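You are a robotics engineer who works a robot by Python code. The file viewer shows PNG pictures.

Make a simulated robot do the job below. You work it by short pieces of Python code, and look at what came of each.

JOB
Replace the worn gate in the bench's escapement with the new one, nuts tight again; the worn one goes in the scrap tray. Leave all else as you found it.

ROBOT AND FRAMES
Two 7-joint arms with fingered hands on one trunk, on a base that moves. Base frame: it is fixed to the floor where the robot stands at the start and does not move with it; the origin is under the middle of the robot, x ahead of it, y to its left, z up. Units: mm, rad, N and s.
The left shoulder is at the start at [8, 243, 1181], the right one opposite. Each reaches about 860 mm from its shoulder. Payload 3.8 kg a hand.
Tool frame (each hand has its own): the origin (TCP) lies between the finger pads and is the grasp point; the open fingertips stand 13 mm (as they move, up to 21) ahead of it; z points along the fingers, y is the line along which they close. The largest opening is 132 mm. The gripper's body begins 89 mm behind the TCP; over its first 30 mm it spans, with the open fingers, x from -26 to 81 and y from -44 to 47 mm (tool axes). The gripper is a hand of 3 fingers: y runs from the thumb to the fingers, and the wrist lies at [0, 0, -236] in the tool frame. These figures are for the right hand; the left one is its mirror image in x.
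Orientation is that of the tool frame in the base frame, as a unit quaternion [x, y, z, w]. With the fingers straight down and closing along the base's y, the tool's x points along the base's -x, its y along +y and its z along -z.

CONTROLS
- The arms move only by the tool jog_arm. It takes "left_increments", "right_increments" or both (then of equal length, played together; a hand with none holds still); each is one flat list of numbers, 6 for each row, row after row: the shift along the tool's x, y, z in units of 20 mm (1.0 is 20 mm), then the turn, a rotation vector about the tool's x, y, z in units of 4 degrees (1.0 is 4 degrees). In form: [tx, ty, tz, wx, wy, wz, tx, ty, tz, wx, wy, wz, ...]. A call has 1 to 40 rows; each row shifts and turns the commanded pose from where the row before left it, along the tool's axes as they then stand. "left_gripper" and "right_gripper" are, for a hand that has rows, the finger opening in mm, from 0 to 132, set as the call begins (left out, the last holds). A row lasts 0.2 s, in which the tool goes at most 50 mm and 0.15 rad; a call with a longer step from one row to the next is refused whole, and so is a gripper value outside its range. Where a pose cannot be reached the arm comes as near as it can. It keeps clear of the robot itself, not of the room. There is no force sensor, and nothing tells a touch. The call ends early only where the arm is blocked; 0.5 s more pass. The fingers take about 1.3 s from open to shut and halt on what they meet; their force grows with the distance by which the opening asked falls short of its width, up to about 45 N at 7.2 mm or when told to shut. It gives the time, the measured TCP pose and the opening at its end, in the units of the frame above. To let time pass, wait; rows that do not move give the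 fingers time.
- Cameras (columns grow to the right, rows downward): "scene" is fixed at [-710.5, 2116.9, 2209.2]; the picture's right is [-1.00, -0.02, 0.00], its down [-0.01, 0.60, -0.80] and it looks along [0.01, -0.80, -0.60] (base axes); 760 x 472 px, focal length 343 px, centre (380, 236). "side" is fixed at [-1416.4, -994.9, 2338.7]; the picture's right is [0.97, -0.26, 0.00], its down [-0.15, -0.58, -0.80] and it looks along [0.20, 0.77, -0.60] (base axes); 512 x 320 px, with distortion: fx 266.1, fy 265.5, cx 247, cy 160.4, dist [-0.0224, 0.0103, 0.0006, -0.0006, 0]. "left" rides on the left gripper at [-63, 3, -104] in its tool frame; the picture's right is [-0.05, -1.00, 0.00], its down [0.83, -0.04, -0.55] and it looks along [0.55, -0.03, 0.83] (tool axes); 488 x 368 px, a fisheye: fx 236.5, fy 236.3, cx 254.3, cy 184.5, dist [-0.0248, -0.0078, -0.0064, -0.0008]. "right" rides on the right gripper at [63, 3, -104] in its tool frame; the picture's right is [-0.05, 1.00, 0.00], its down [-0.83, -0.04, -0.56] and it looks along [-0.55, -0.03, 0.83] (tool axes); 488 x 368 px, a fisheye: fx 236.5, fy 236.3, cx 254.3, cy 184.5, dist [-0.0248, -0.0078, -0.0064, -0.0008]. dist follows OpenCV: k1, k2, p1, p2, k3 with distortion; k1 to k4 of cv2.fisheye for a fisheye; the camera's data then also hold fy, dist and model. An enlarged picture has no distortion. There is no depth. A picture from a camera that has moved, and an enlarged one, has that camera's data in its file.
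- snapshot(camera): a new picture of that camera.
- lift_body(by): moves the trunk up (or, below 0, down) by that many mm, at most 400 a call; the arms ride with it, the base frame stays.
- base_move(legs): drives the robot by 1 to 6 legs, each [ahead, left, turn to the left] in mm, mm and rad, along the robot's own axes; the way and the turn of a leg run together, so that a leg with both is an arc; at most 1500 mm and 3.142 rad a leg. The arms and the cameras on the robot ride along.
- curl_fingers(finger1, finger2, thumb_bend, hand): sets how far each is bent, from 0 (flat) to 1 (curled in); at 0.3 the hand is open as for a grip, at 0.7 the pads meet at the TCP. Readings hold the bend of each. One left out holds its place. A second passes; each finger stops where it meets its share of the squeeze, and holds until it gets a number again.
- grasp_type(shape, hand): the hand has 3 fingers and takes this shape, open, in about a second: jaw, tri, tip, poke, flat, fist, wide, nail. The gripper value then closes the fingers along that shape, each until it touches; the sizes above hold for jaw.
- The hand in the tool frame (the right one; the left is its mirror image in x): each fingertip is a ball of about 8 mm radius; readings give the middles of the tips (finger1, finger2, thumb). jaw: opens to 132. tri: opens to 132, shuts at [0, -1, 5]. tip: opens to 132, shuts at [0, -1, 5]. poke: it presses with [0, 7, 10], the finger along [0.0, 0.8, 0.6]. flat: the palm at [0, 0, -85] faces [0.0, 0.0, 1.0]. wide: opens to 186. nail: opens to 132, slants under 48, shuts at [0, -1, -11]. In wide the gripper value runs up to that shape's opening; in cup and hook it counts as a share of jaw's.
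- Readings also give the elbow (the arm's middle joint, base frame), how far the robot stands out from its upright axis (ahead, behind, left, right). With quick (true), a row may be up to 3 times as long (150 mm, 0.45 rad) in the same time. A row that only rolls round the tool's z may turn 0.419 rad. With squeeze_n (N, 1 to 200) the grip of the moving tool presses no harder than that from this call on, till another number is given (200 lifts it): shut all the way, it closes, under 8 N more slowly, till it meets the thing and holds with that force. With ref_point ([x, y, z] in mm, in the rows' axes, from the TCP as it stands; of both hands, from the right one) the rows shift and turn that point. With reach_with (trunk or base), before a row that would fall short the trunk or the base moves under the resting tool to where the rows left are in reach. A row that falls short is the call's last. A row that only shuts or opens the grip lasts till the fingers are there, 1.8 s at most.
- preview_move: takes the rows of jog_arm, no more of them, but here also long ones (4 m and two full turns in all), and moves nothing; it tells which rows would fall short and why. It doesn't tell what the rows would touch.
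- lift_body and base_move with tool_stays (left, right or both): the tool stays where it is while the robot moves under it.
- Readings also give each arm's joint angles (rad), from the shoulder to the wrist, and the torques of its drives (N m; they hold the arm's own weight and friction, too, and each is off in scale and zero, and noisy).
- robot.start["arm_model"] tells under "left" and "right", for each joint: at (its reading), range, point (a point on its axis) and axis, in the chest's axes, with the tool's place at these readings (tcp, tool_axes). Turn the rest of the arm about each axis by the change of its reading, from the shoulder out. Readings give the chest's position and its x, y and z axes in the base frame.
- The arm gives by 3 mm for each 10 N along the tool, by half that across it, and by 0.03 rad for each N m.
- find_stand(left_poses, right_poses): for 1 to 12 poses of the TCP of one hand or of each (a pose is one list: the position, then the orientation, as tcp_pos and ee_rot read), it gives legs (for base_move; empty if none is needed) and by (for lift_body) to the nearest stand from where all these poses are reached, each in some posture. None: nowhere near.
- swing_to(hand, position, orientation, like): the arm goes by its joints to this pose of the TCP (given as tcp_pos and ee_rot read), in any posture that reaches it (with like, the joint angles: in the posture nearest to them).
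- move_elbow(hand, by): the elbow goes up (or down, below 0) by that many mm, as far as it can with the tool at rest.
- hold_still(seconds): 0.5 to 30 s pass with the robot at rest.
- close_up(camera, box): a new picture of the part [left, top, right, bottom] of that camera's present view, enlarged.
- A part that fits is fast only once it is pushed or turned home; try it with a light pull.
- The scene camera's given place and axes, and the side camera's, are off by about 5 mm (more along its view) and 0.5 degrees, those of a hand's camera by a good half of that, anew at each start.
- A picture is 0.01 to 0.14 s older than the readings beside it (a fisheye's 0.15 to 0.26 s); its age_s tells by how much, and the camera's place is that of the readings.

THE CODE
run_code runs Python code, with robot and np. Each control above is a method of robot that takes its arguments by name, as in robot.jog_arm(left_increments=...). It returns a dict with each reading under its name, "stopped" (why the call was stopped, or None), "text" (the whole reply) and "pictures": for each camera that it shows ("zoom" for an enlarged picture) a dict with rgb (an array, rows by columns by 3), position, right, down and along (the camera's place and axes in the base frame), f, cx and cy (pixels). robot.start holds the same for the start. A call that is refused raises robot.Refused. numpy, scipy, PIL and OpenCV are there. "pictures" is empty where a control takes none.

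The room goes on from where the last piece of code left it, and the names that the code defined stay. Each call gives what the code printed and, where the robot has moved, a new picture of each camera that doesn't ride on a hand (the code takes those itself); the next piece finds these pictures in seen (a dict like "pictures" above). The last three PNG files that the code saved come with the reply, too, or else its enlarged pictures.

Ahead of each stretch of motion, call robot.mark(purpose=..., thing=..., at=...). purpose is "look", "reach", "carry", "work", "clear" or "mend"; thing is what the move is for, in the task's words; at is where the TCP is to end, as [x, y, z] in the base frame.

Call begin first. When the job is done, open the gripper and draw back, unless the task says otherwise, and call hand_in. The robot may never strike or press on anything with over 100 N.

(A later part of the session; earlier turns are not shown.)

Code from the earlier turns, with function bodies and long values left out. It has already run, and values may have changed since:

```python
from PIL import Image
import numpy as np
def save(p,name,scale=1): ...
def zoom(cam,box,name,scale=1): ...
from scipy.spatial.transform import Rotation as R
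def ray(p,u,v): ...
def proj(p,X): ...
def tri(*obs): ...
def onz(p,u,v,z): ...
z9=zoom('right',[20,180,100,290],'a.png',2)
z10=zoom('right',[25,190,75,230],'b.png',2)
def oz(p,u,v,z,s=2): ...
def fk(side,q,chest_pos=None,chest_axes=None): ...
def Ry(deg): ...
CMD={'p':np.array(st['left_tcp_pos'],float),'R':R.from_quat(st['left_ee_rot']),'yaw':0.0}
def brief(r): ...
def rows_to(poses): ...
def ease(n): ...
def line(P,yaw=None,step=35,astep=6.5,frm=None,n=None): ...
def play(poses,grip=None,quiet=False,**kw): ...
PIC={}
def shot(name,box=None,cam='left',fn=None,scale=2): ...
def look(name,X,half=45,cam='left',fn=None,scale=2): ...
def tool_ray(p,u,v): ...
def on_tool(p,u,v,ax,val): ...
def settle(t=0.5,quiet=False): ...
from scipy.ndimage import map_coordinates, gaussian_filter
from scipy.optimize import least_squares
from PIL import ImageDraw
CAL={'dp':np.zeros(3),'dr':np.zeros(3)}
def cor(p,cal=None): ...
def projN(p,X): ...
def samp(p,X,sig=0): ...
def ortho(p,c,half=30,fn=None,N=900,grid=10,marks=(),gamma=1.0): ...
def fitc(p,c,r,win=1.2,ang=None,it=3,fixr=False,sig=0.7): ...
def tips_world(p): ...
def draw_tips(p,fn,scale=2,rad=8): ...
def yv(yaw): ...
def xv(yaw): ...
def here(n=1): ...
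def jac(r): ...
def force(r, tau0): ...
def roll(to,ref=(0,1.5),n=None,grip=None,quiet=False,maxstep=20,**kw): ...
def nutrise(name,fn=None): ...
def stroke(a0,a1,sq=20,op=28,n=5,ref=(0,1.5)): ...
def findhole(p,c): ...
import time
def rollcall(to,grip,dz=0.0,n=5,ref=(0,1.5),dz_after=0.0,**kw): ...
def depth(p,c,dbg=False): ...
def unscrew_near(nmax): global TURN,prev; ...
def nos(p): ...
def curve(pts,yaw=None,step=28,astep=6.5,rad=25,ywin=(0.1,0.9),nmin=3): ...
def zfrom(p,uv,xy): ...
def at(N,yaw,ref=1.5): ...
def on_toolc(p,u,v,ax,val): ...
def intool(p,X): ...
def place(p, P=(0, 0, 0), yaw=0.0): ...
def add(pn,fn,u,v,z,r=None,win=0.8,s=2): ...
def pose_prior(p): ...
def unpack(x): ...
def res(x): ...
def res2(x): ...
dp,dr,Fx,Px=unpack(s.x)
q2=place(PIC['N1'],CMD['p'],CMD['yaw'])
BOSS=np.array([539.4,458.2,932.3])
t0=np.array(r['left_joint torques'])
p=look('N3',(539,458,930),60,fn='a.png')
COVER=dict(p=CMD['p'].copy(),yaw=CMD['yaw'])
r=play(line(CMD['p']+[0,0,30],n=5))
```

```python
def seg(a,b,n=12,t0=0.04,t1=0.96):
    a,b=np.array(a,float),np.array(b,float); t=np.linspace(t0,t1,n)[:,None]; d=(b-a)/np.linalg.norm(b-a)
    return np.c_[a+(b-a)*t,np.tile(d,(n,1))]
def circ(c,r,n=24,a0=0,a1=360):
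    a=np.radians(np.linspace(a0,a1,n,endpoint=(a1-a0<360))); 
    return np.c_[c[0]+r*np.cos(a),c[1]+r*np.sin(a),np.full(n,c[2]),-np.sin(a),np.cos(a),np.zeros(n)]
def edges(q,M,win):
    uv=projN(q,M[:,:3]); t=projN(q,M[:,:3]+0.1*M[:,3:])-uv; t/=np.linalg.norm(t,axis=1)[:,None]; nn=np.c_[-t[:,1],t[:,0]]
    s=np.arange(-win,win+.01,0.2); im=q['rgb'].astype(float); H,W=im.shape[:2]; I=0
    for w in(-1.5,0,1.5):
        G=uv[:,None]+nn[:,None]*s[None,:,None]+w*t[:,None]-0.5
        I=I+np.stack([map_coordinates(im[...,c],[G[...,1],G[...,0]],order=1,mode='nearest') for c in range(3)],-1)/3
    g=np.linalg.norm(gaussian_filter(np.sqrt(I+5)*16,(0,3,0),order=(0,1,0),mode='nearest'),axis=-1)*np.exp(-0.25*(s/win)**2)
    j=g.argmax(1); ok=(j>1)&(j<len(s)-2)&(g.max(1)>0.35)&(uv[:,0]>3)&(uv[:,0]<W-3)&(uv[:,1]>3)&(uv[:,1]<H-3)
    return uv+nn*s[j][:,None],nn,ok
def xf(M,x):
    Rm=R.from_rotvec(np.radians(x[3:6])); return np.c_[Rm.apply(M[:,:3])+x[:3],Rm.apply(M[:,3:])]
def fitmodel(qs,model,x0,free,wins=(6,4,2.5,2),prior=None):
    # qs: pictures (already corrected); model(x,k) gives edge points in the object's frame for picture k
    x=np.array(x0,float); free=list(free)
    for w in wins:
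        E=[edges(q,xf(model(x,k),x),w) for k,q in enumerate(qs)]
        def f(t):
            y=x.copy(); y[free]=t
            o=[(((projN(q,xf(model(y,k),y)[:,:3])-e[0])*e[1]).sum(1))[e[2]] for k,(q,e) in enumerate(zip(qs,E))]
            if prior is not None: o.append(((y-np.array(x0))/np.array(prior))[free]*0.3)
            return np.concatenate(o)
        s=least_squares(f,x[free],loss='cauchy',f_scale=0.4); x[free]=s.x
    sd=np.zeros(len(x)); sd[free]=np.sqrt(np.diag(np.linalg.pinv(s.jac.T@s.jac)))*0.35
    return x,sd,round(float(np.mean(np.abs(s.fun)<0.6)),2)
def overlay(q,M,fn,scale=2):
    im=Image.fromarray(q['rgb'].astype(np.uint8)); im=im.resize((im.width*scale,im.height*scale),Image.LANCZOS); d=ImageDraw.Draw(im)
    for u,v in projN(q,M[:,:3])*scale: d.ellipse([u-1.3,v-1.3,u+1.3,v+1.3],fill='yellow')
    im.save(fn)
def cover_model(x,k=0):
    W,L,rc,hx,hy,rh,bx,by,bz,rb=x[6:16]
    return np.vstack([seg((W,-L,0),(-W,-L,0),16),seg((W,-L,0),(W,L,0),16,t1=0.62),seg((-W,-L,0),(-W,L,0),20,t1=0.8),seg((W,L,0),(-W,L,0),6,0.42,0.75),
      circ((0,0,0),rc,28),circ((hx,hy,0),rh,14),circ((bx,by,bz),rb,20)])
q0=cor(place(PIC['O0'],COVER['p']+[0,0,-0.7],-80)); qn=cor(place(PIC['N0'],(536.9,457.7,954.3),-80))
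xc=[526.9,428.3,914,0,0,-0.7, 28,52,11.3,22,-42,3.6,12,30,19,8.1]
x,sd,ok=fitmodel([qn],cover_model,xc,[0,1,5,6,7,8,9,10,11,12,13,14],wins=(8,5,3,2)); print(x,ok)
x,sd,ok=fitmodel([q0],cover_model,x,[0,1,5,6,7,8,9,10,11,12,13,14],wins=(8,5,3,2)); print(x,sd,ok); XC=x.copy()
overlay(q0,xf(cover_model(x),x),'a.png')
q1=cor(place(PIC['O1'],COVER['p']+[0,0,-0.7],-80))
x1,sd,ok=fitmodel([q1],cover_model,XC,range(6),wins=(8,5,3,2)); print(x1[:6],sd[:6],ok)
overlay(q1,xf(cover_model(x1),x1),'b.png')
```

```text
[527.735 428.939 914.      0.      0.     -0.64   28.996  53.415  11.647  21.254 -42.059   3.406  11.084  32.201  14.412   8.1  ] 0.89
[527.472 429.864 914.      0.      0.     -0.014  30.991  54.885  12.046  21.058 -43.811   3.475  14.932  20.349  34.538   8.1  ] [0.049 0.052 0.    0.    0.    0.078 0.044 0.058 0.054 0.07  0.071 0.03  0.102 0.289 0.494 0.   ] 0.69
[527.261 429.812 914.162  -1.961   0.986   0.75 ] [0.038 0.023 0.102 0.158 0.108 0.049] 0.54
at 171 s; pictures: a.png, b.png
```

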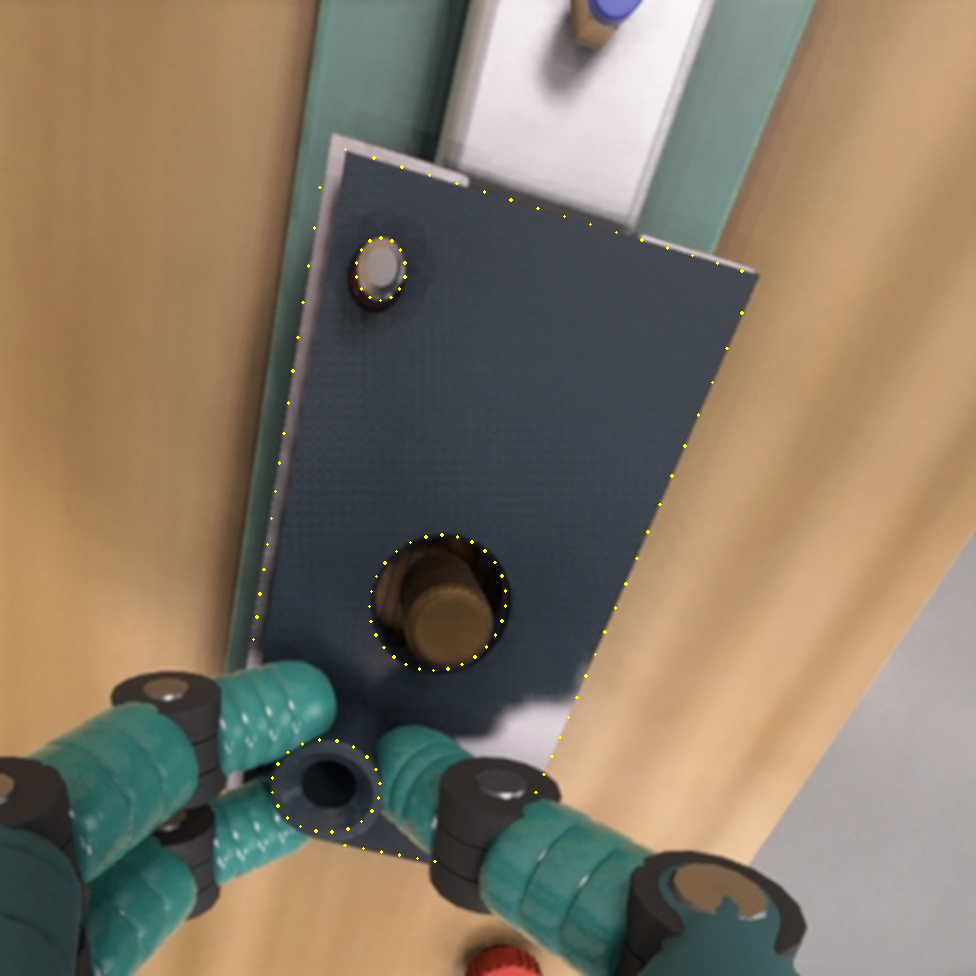

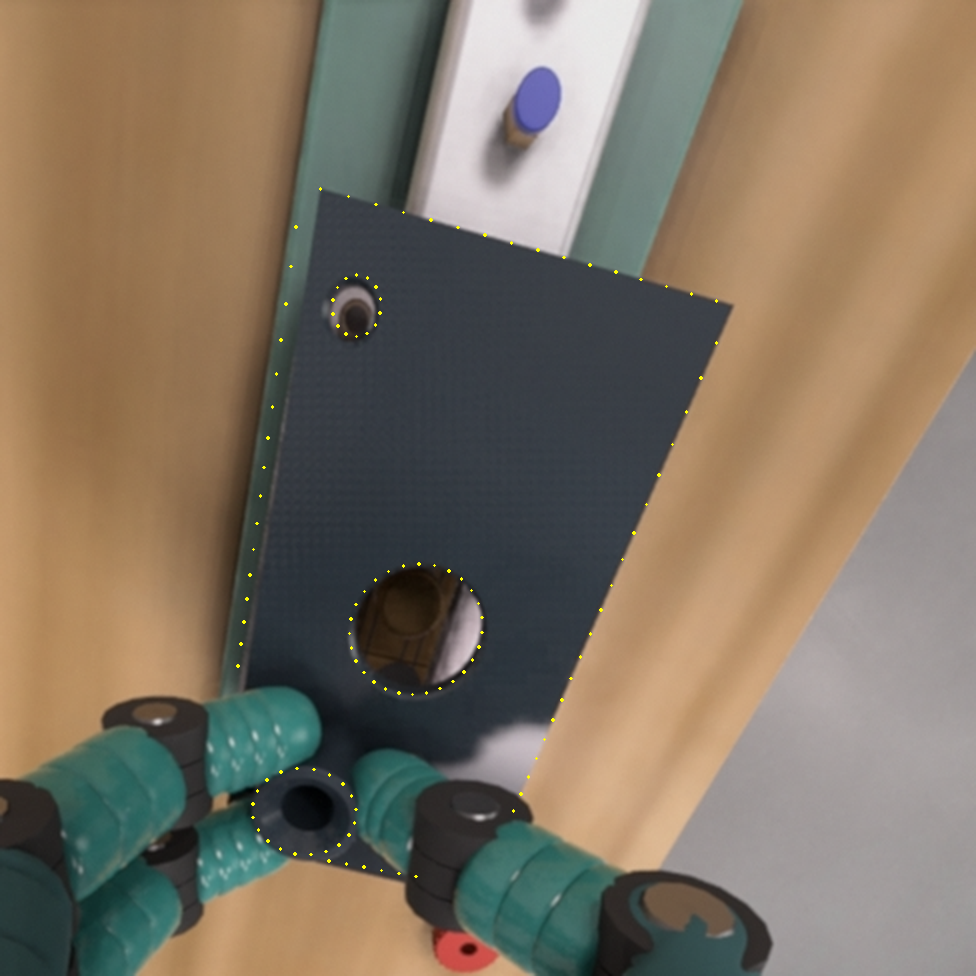

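```python
for z in(914,916):
    print(z,[oz(q0,*uv,z)[:2].tolist() for uv in[(346,152),(757,275),(262,655),(580,690),(330,843),(425,861),(442,603),(377,274)]], oz(q0,327,791,z+18.5))
    print('   ',[oz(qn,*uv,z)[:2].tolist() for uv in[(378,143),(740,256),(272,770),(465,554),(405,253)]], oz(qn,366,727,z+18.5))
def pnp(q,pts,x0,lines=()):
    def f(x):
        Rm=R.from_rotvec(np.radians(x[3:6])); o=[proj(q,Rm.apply(P)+x[:3])*2-uv for P,uv in pts]
        for a,b,uv in lines:
            A,B=proj(q,Rm.apply(a)+x[:3])*2,proj(q,Rm.apply(b)+x[:3])*2; t=(B-A)/np.linalg.norm(B-A); o.append([(np.array(uv)-A)@[-t[1],t[0]]])
        return np.concatenate(o)
    s=least_squares(f,x0); return s.x,np.abs(s.fun).max().round(1)
W,L=29,53
def cov_pnp(q,c1,c2,cen,fh,boss,ex,emx,en):
    return pnp(q,[((W,-L,0),c1),((-W,-L,0),c2),((0,0,0),cen),((22,-42,0),fh),((12,30,18),boss)],[527,429,915,0,0,0],
      [((W,-L,0),(W,L,0),u) for u in ex]+[((-W,-L,0),(-W,L,0),u) for u in emx]+[((W,L,0),(-W,L,0),u) for u in en])
print(cov_pnp(q0,(346,152),(757,275),(442,604),(377,274),(327,791),[(262,655)],[(580,690),(549,762)],[(330,843),(425,861)]))
print(cov_pnp(q1,(321,189),(733,306),(417,633),(351,311),(305,813),[(244,688)],[(552,725),(527,790)],[(315,861),(400,881)]))
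```

```text
914 [[555.8, 375.2], [496.7, 375.0], [556.5, 445.6], [496.5, 439.3], [535.8, 484.8], [514.3, 485.1], [526.9, 429.1], [548.9, 386.6]] [540.7 460.5 932.5]
    [[555.3, 375.3], [498.0, 375.8], [556.1, 481.7], [527.3, 428.1], [548.5, 386.8]] [539.5 458.  932.5]
916 [[555.8, 375.5], [497.5, 375.3], [556.4, 444.8], [497.4, 438.6], [536.1, 483.4], [514.8, 483.7], [527.2, 428.6], [548.9, 386.7]] [540.9 459.3 934.5]
    [[555.2, 375.5], [498.7, 376.1], [556.0, 480.5], [527.6, 427.7], [548.6, 386.9]] [539.7 457.  934.5]
(array([527.493, 428.596, 917.485,   1.222,   3.02 ,  -0.423]), np.float64(2.6))
(array([527.593, 428.615, 918.582,  -0.217,   5.372,   0.157]), np.float64(3.4))
at 171 s; pictures: none, as the robot has not moved
```

```python
path=curve([(488,258,964),(488,258,884)],rad=[30],step=24)
print(len(path),robot.preview_move(left_increments=rows_to(path))['text'])
r=play(path); t0=np.array(r['left_joint torques'])
shot('P0w',fn='a.png'); look('S11',(480,240,880),20,cam='scene',fn='b.png');
```

```text
14 every row is in reach
left fingertips at the last pose, as now bent (base frame): [[498.0, 248.0, 879.0], [498.0, 272.0, 878.0], [475.0, 256.0, 881.0]]
t 173.7 stop None tcp [486.4, 257.8, 883.2] cmd [488. 258. 884.] yaw/tilt [-80.18  -0.09  -0.07] cmdyaw -80.0 w 10.6
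   tips [[-12.2, 9.6, 3.7], [12.4, 14.0, 4.8], [-0.9, -11.3, 2.1]] q [1.136, 1.014, -0.99, 1.62, -1.763, 1.56, -2.169] tq [12.53, 7.41, 5.99, 0.95, -0.14, -0.2, -0.04]
at 174 s; pictures: scene, side, a.png, b.png
```

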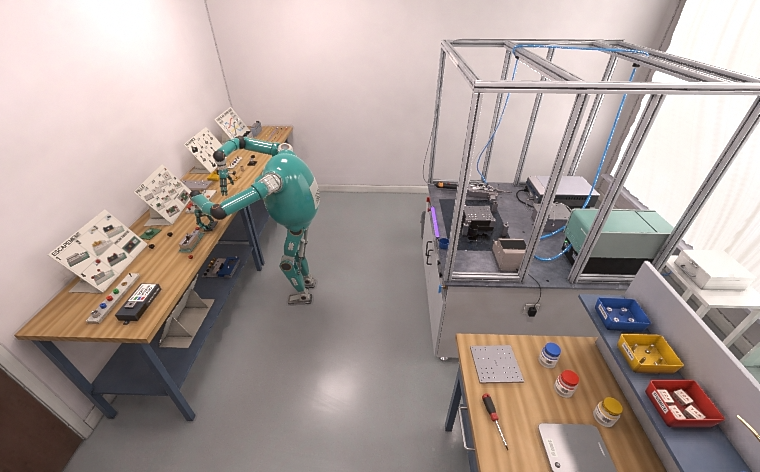

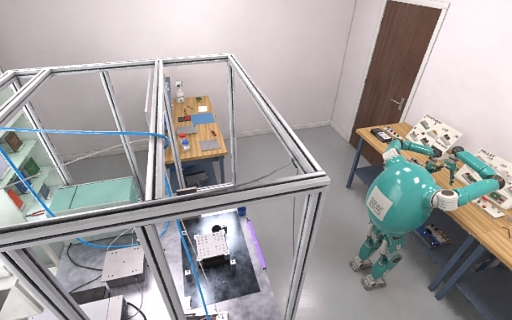

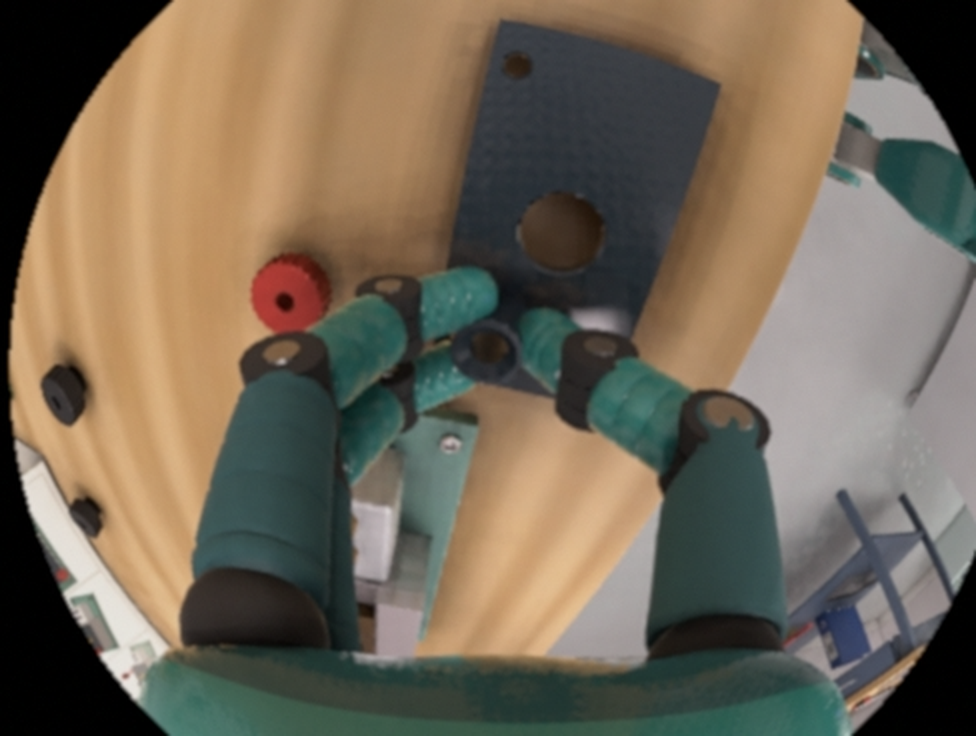

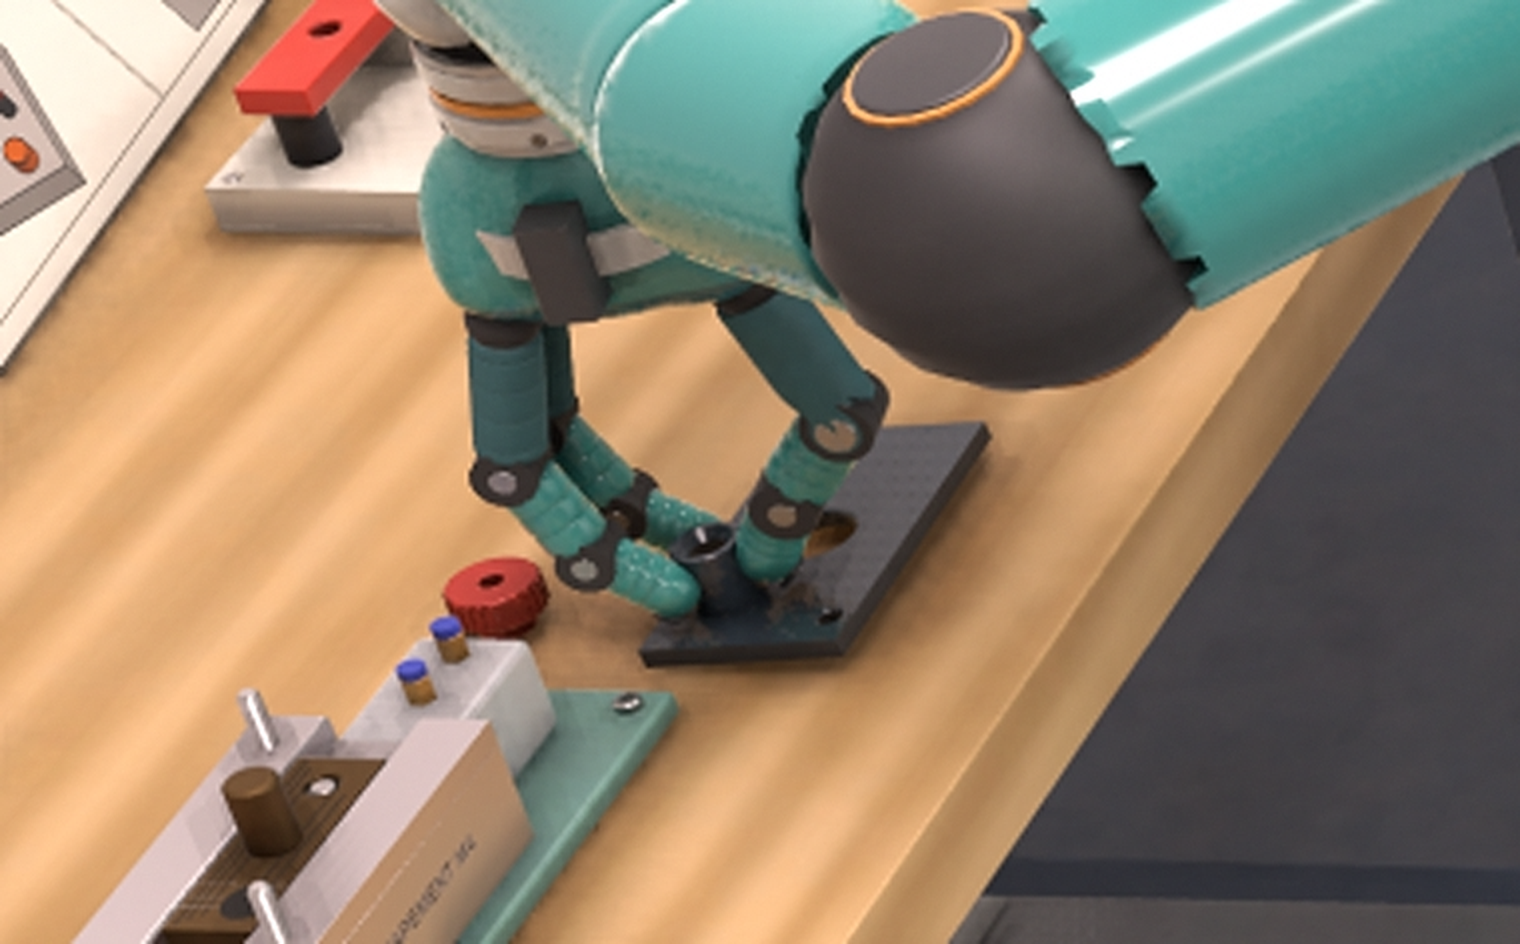

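```python
r=play(line(CMD['p']+[0,0,-2],n=1)); F=force(r,t0); print('F',F)
shot('P1w',fn='a.png');
```

```text
t 174.2 stop None tcp [487.3, 258.1, 884.2] cmd [488. 258. 882.] yaw/tilt [-80.18  -0.09  -0.07] cmdyaw -80.0 w 10.5
   tips [[-12.2, 9.6, 3.7], [12.4, 14.0, 4.8], [-0.5, -10.7, 3.3]] q [1.134, 1.014, -0.99, 1.62, -1.766, 1.559, -2.169] tq [10.88, 6.23, 5.19, 0.88, -0.11, -0.28, -0.01]
F [ 0.2 -0.4 -3.2]
at 174 s; pictures: scene, side, a.png
```

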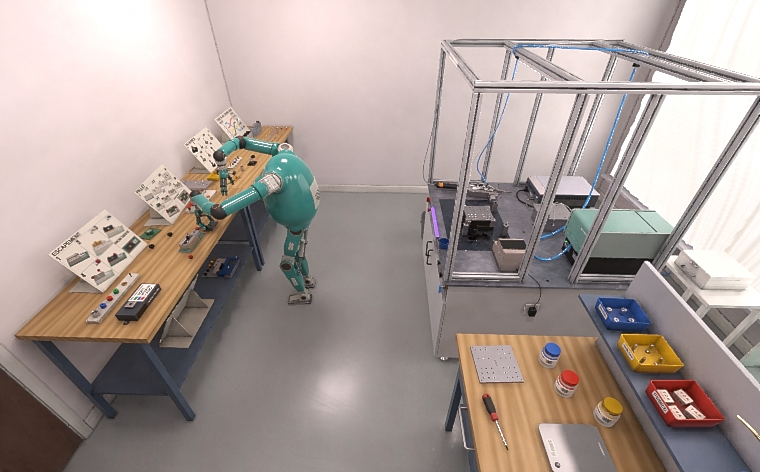

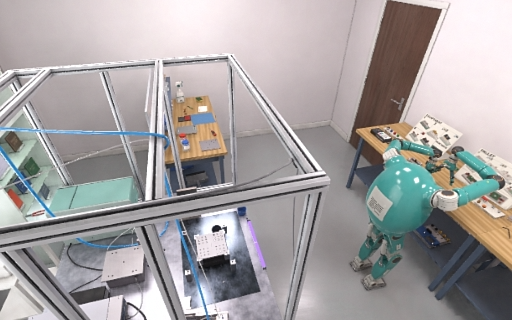

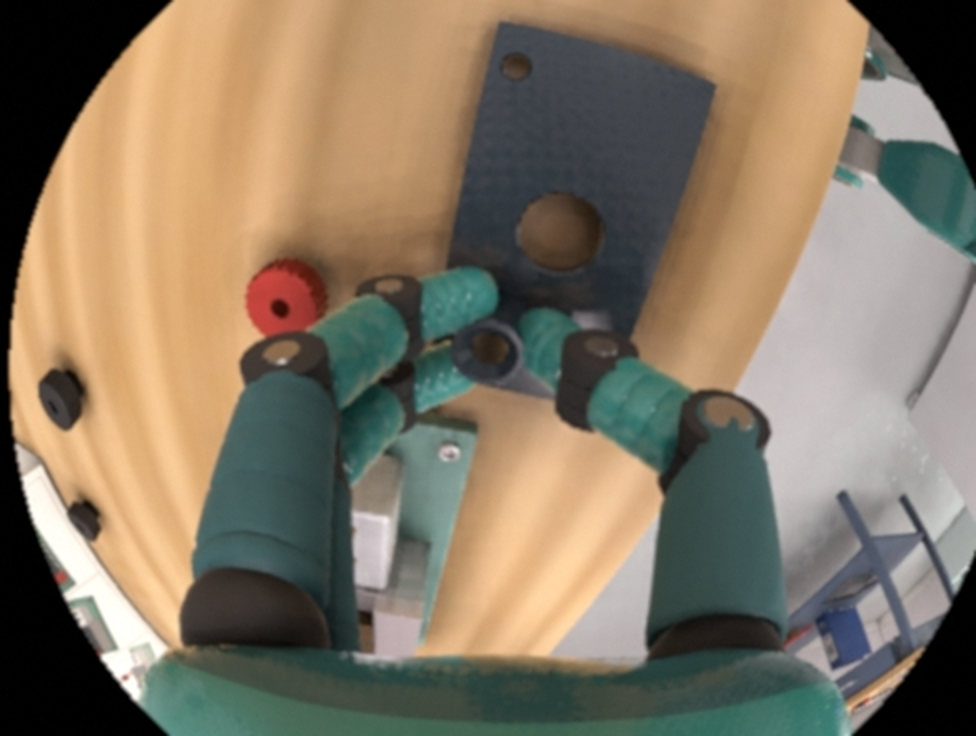

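```python
robot.mark(purpose='clear',thing='cover',at=[488,258,930])
r=play(here(),grip=25); time.sleep(0.4)
COVB=dict(p=CMD['p'].copy(),yaw=CMD['yaw'])
shot('P2w'); look('P2',(481,230,866),110); p=look('P2b',(490,258,884),60); print('boss in hand',fitc(place(p),(0,2,1.5),8.1,win=1.5))
KN=np.array([527.1,428.2,925.5])
robot.mark(purpose='reach',thing='worn gate',at=[524,428,925])
PK=at(KN,-85,2.7)[0]
path=curve([(488,258,965),(PK[0],PK[1],975),(PK[0],PK[1],950)],yaw=-85,rad=[40,25],step=30)
print(len(path),robot.preview_move(left_increments=rows_to(path))['text'])
r=play(path); time.sleep(0.5)
shot('Q0w',fn='a.png'); p=look('Q0',(527,425,910),85,fn='b.png'); look('Q0h',(527,402,908),45); Q0=dict(p=CMD['p'].copy(),yaw=CMD['yaw'])
ortho(place(p,CMD['p']+[0,0,-0.7],CMD['yaw']),(527,428,909),55,'c.png',gamma=0.7);
```

```text
t 175.4 stop None tcp [486.1, 257.9, 881.1] cmd [488. 258. 882.] yaw/tilt [-80.18  -0.09  -0.07] cmdyaw -80.0 w 26.1
   tips [[-11.6, 20.8, 4.7], [12.2, 20.2, 4.6], [-0.3, -20.7, 3.6]] q [1.133, 1.012, -0.991, 1.616, -1.765, 1.557, -2.171] tq [13.07, 6.82, 6.46, 1.28, 0.01, -0.09, 0.02]
boss in hand (array([-0.51,  2.22,  1.5 ]), 6.56, 0.43)
11 every row is in reach
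left fingertips at the last pose, as now bent (base frame): [[545.0, 418.0, 944.0], [543.0, 442.0, 944.0], [502.0, 426.0, 945.0]]
t 178.0 stop None tcp [524.1, 427.8, 950.4] cmd [524.4 428.  950. ] yaw/tilt [-85.06   0.17   0.15] cmdyaw -85.0 w 26.2
   tips [[-11.6, 20.8, 4.7], [12.0, 20.3, 4.3], [-0.3, -20.7, 3.6]] q [1.182, 1.199, -0.901, 1.262, -1.66, 1.632, -2.758] tq [13.29, 8.58, 6.11, 0.73, -0.06, -0.16, 0.0]
at 178 s; pictures: scene, side, a.png, b.png, c.png
```

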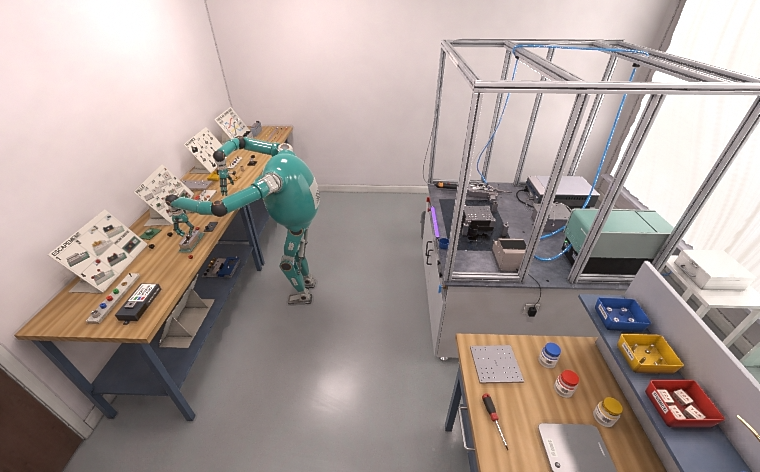

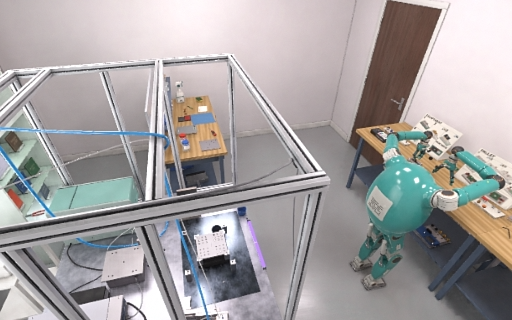

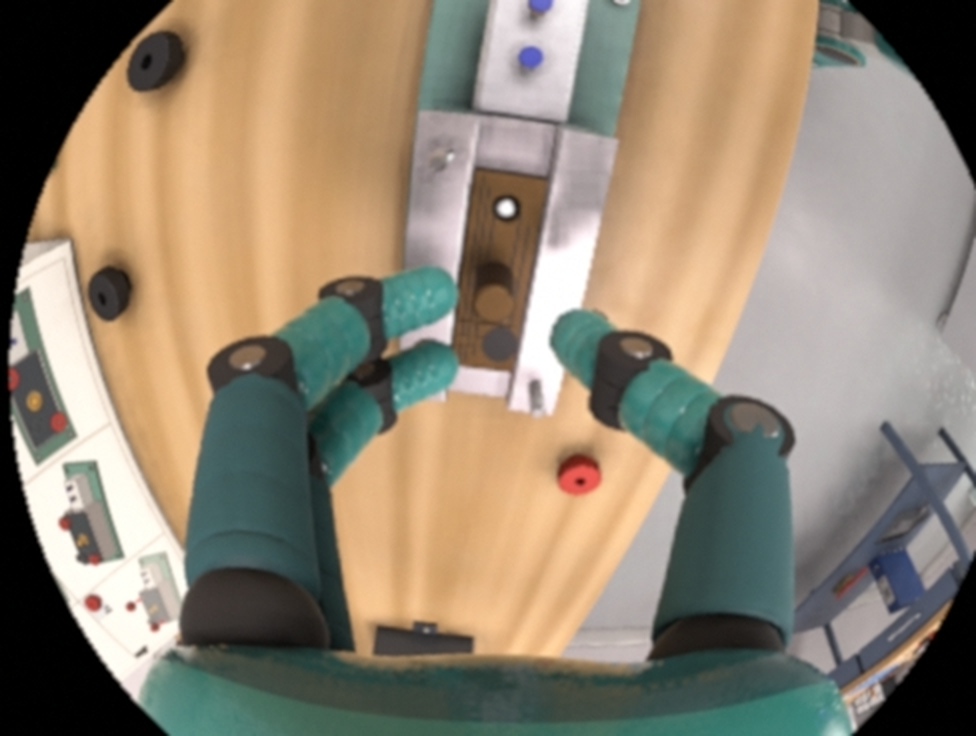

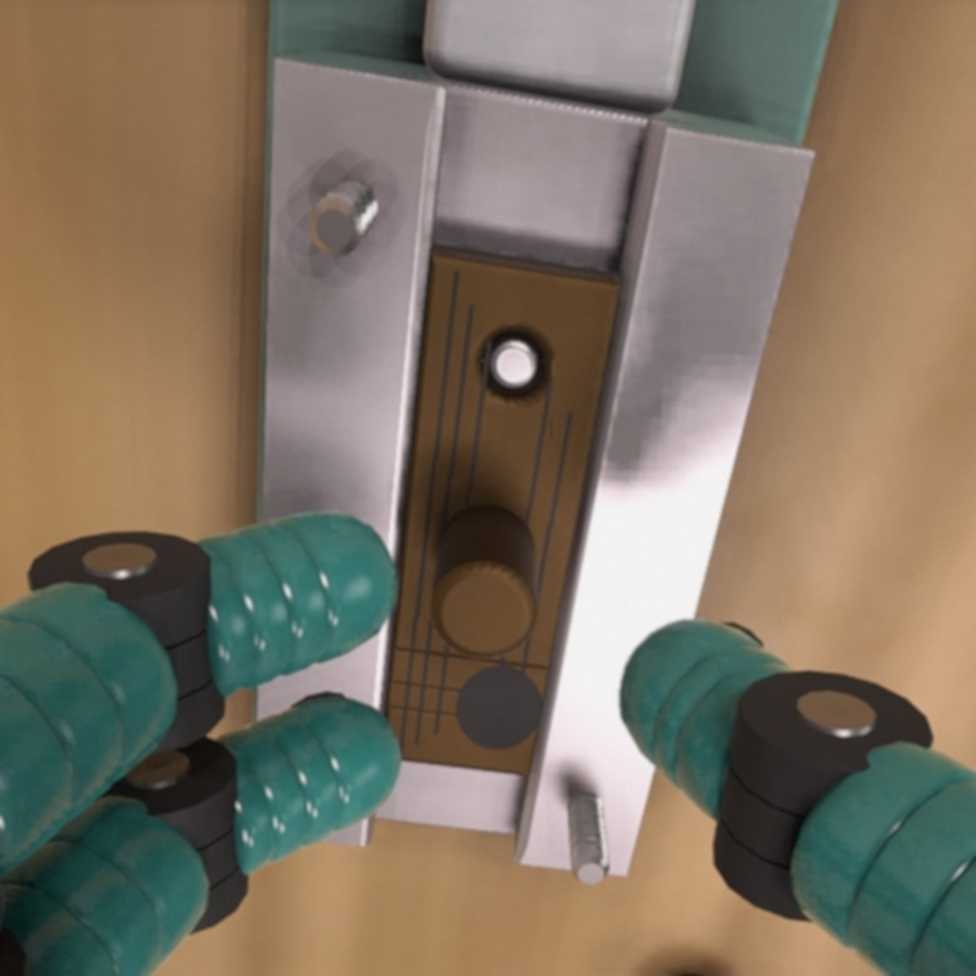

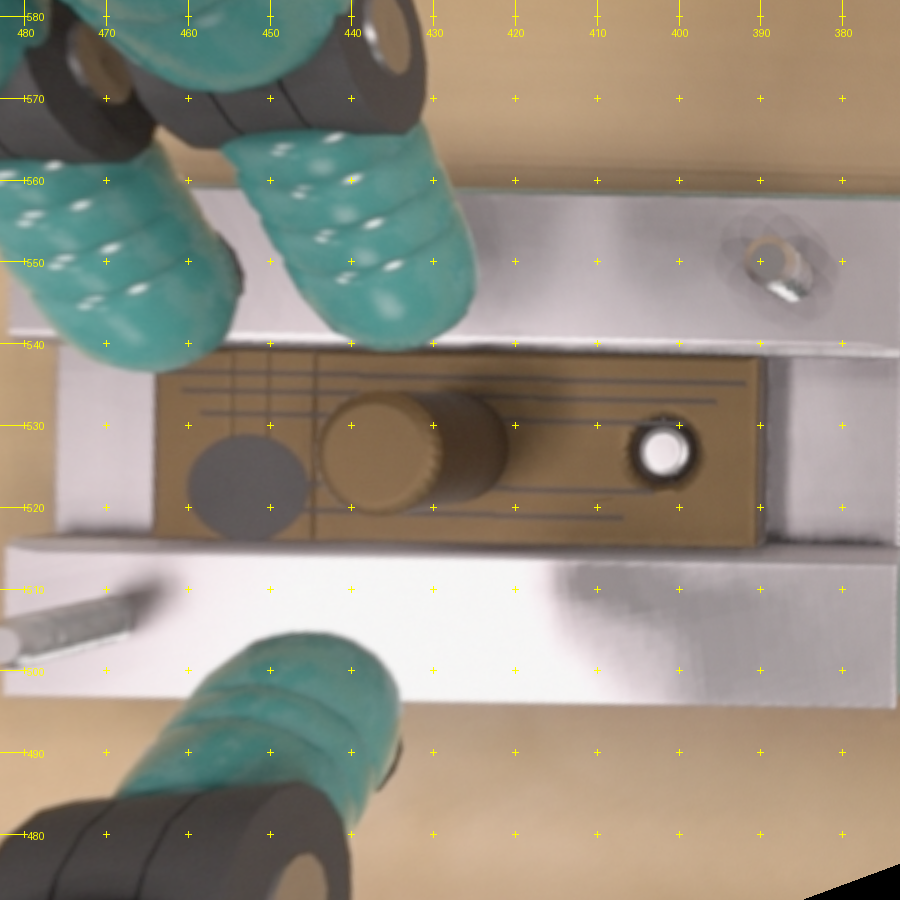

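```python
qq=place(PIC['Q0'],CMD['p']+[0,0,-0.7],CMD['yaw']); print('knob',fitc(qq,(527.1,428.2,928),6.5,win=1.2))
r=play(line(at(KN,-85,2.7)[0],n=3)); t0=np.array(r['left_joint torques']); time.sleep(0.4)
p=look('Q1',(527,428,925),60,fn='a.png'); print('knob in hand',fitc(place(p),(0,2.7,3.2),6.5,win=1.5))
```

```text
knob (array([527.04, 428.03, 928.  ]), 6.64, 0.4)
t 178.9 stop None tcp [523.4, 426.6, 924.6] cmd [524.4 428.  925.5] yaw/tilt [-85.06   0.17   0.15] cmdyaw -85.0 w 26.2
   tips [[-11.6, 20.8, 4.7], [12.0, 20.3, 4.3], [-0.3, -20.7, 3.6]] q [1.145, 1.183, -0.911, 1.26, -1.674, 1.587, -2.756] tq [13.09, 8.86, 5.82, 0.8, -0.03, -0.18, -0.02]
knob in hand (array([0.45, 3.62, 3.2 ]), 6.76, 0.76)
at 179 s; pictures: scene, side, a.png
```

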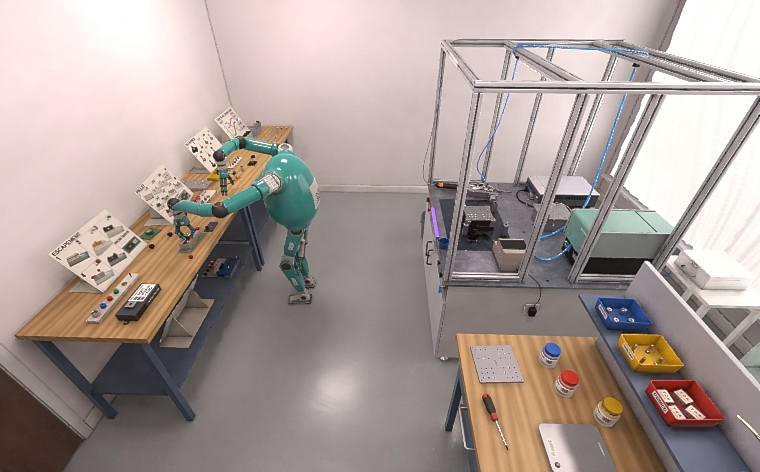

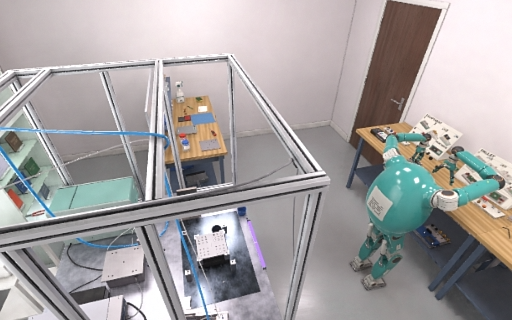

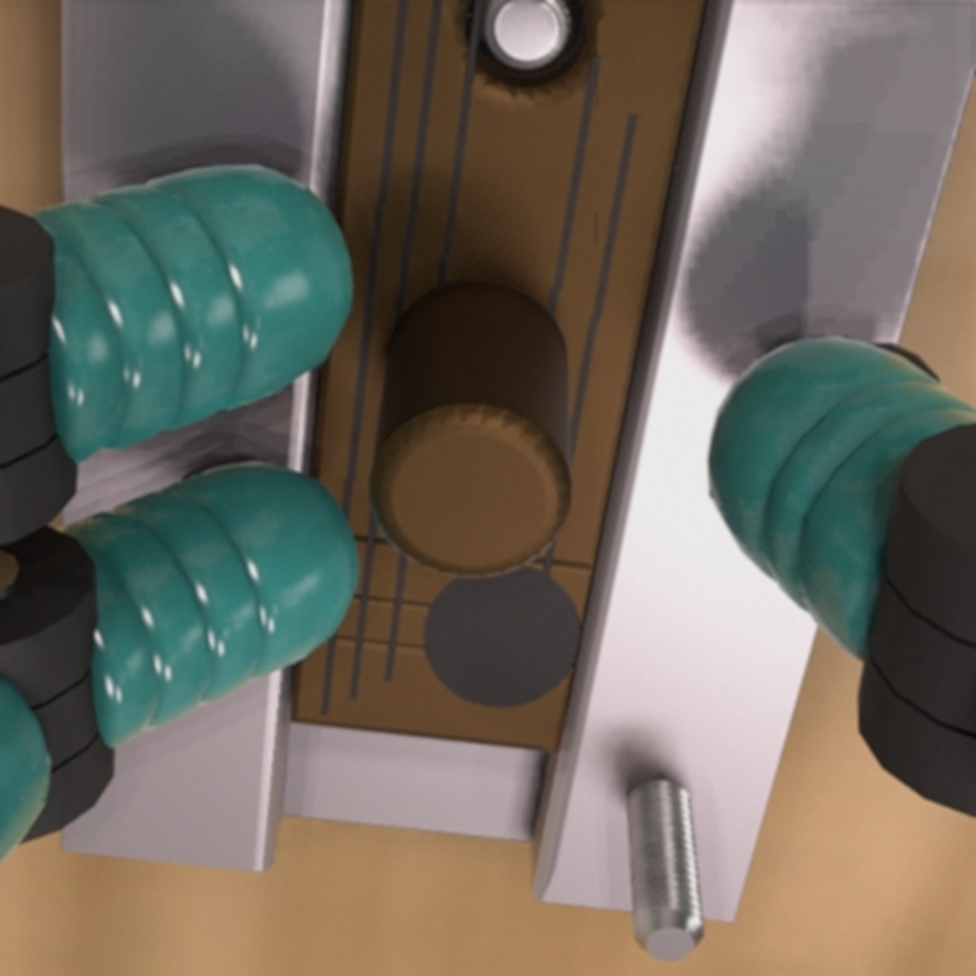

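```python
robot.mark(purpose='carry',thing='worn gate to the scrap tray',at=[660,-420,900])
r=play(here(),grip=0,squeeze_n=12); print('F',force(r,t0)); time.sleep(0.4)
GATE=dict(p=CMD['p'].copy(),yaw=CMD['yaw'])
BOXG=[170,55,340,225]
shot('R0w'); shot('R0',BOXG,fn='a.png'); shot('R0h',[215,70,305,160])
r=play(line(CMD['p']+[0,0,32],n=5)); print('F',force(r,t0)); time.sleep(0.5)
shot('R1w'); shot('R1',BOXG,fn='b.png'); shot('R1h',[215,70,305,160]); look('S12',(527,430,925),16,cam='scene',fn='c.png');
```

```text
t 180.4 stop None tcp [523.9, 426.5, 924.9] cmd [524.4 428.  925.5] yaw/tilt [-85.06   0.01   0.16] cmdyaw -85.0 w 4.0
   tips [[-12.6, 6.5, 6.2], [11.9, 13.7, 6.5], [0.1, -11.7, 4.5]] q [1.145, 1.183, -0.911, 1.26, -1.676, 1.587, -2.756] tq [12.82, 9.12, 5.89, 0.57, -0.04, 0.12, 0.01]
F [-1.2  0.4  0.8]
t 181.8 stop None tcp [523.5, 428.9, 956.0] cmd [524.4 428.  957.5] yaw/tilt [-85.06   0.01   0.16] cmdyaw -85.0 w 2.4
   tips [[-11.7, 4.4, 3.4], [12.3, 13.7, 5.1], [0.5, -6.5, 2.7]] q [1.194, 1.204, -0.899, 1.265, -1.655, 1.644, -2.754] tq [13.47, 9.09, 6.4, 0.71, -0.01, -0.1, 0.01]
F [-0.3  0.   1.6]
at 182 s; pictures: scene, side, a.png, b.png, c.png
```

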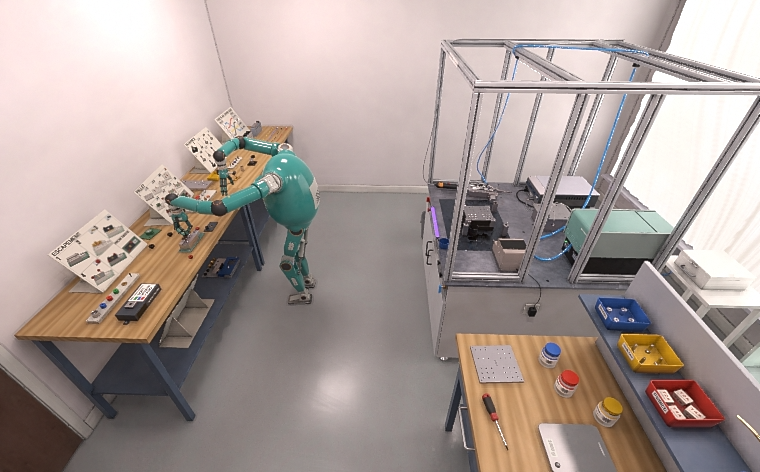

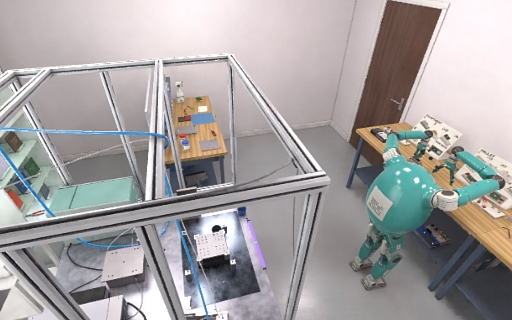

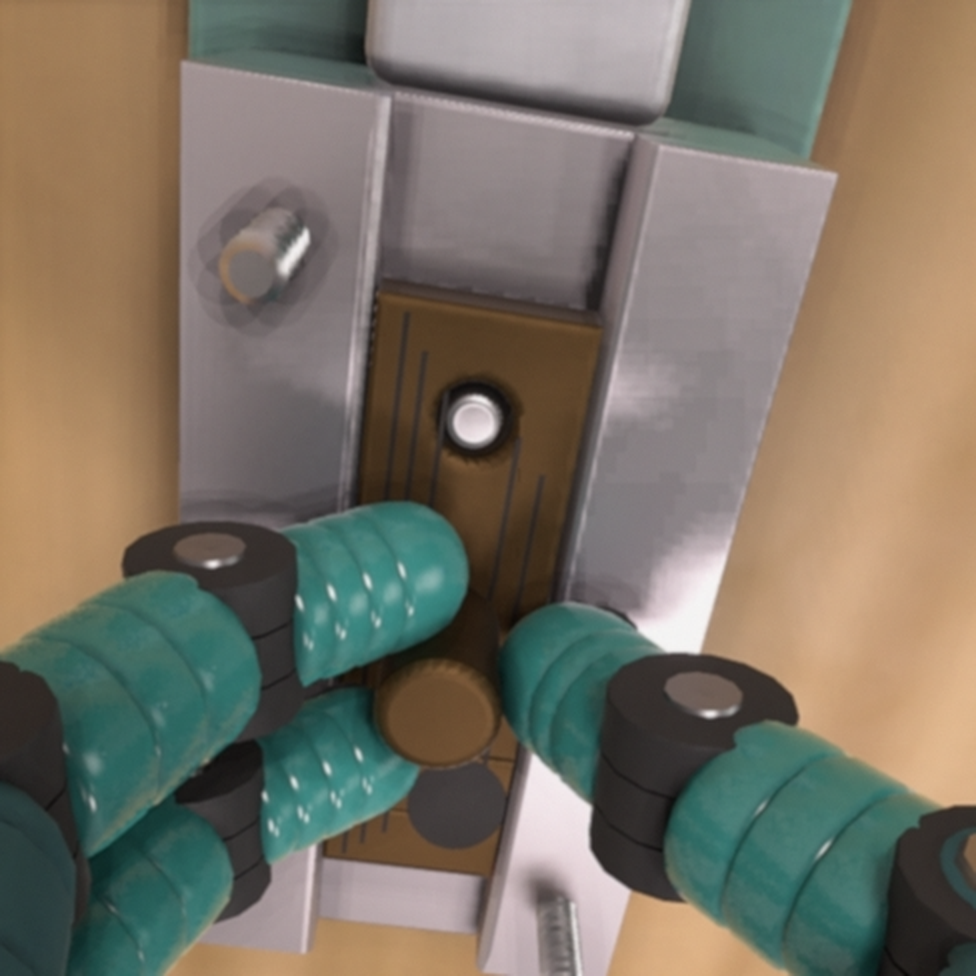

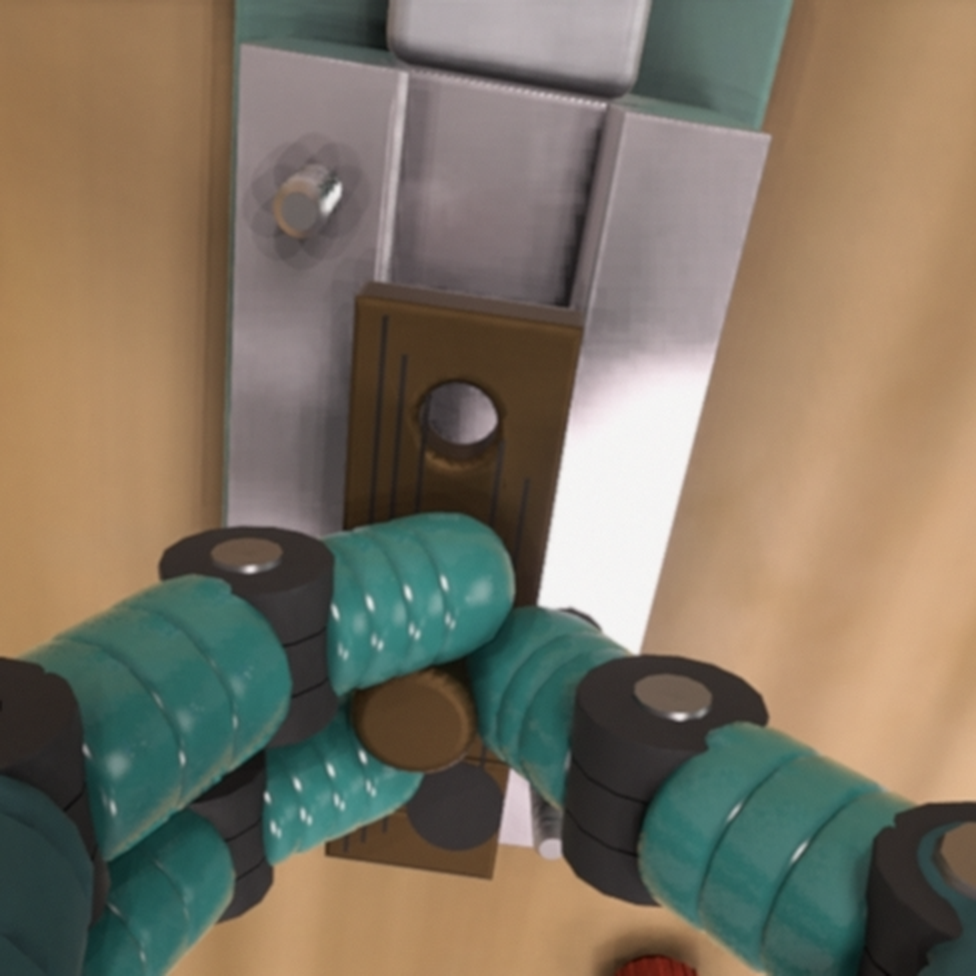

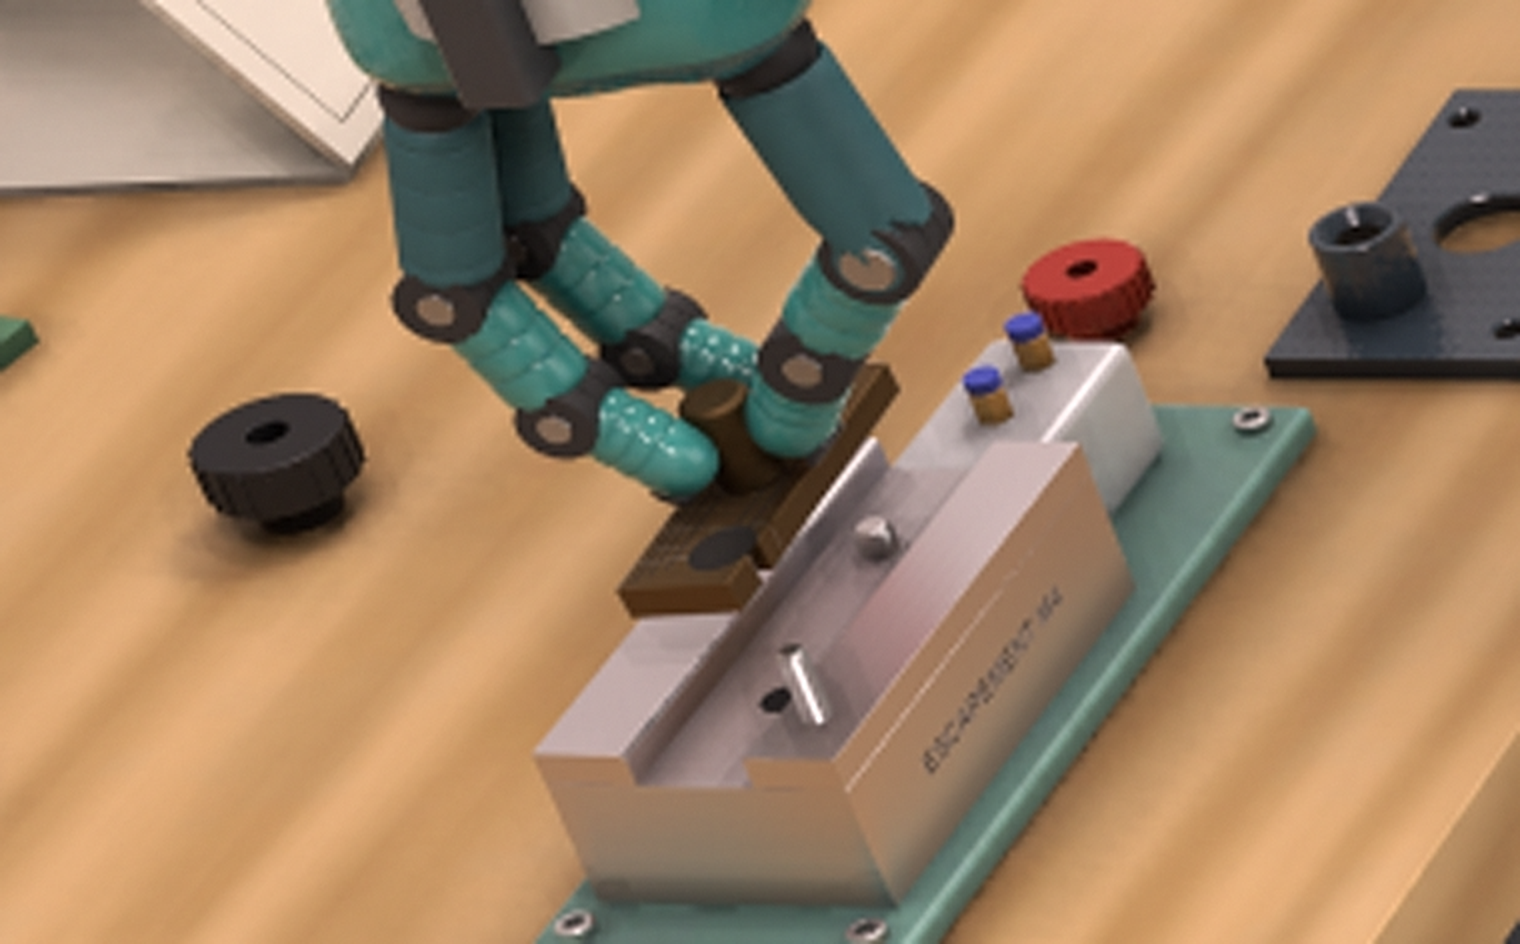

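```python
shot('R2',BOXG,fn='a.png')
print('diff',np.abs(PIC['R2']['rgb'].astype(float)-PIC['R1']['rgb']).mean())
zb=861
print('tray bottom front',oz(z10,628,768,zb),oz(z10,970,760,zb))
for zz in(885,890,895): print(zz,'rim',oz(z10,525,850,zz),oz(z10,905,838,zz),oz(z9,385,208,zz),oz(z9,440,251,zz),oz(z9,515,207,zz))
print('gate',oz(z10,305,385,868),oz(z10,638,456,868),oz(z10,661,516,868),'hole',oz(z10,598,477,868),'knob',oz(z10,402,503,889))
zt=zoom('scene',[200,155,260,192],'b.png',2)
q=lambda y:Ry(y).as_quat().tolist()
print(robot.find_stand(left_poses=[[705,-440,900]+q(0),[705,-440,960]+q(0),[552,-472,885]+q(67)])['text'])
```

```text
diff 3.954373544298128
tray bottom front [ 695.1 -552.6  861. ] [ 697.4 -435.4  861. ]
885 rim [ 703.8 -569.   885. ] [ 704.5 -441.4  885. ] [ 706.3 -569.9  885. ] [ 790.9 -570.8  885. ] [ 712.4 -432.   885. ]
890 rim [ 696.7 -557.8  890. ] [ 697.4 -432.5  890. ] [ 699.2 -558.7  890. ] [ 782.3 -559.6  890. ] [ 705.1 -423.2  890. ]
895 rim [ 689.7 -546.6  895. ] [ 690.3 -423.6  895. ] [ 692.1 -547.5  895. ] [ 773.7 -548.4  895. ] [ 697.9 -414.5  895. ]
gate [ 524.5 -505.8  868. ] [ 553.8 -435.8  868. ] [ 576.2 -445.9  868. ] hole [ 560.7 -452.6  868. ] knob [ 548.9 -474.7  889. ]
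legs: [[150.0, -600.0, 0.0]]
by: -100.0
at 182 s; pictures: scene, side, a.png, b.png
```

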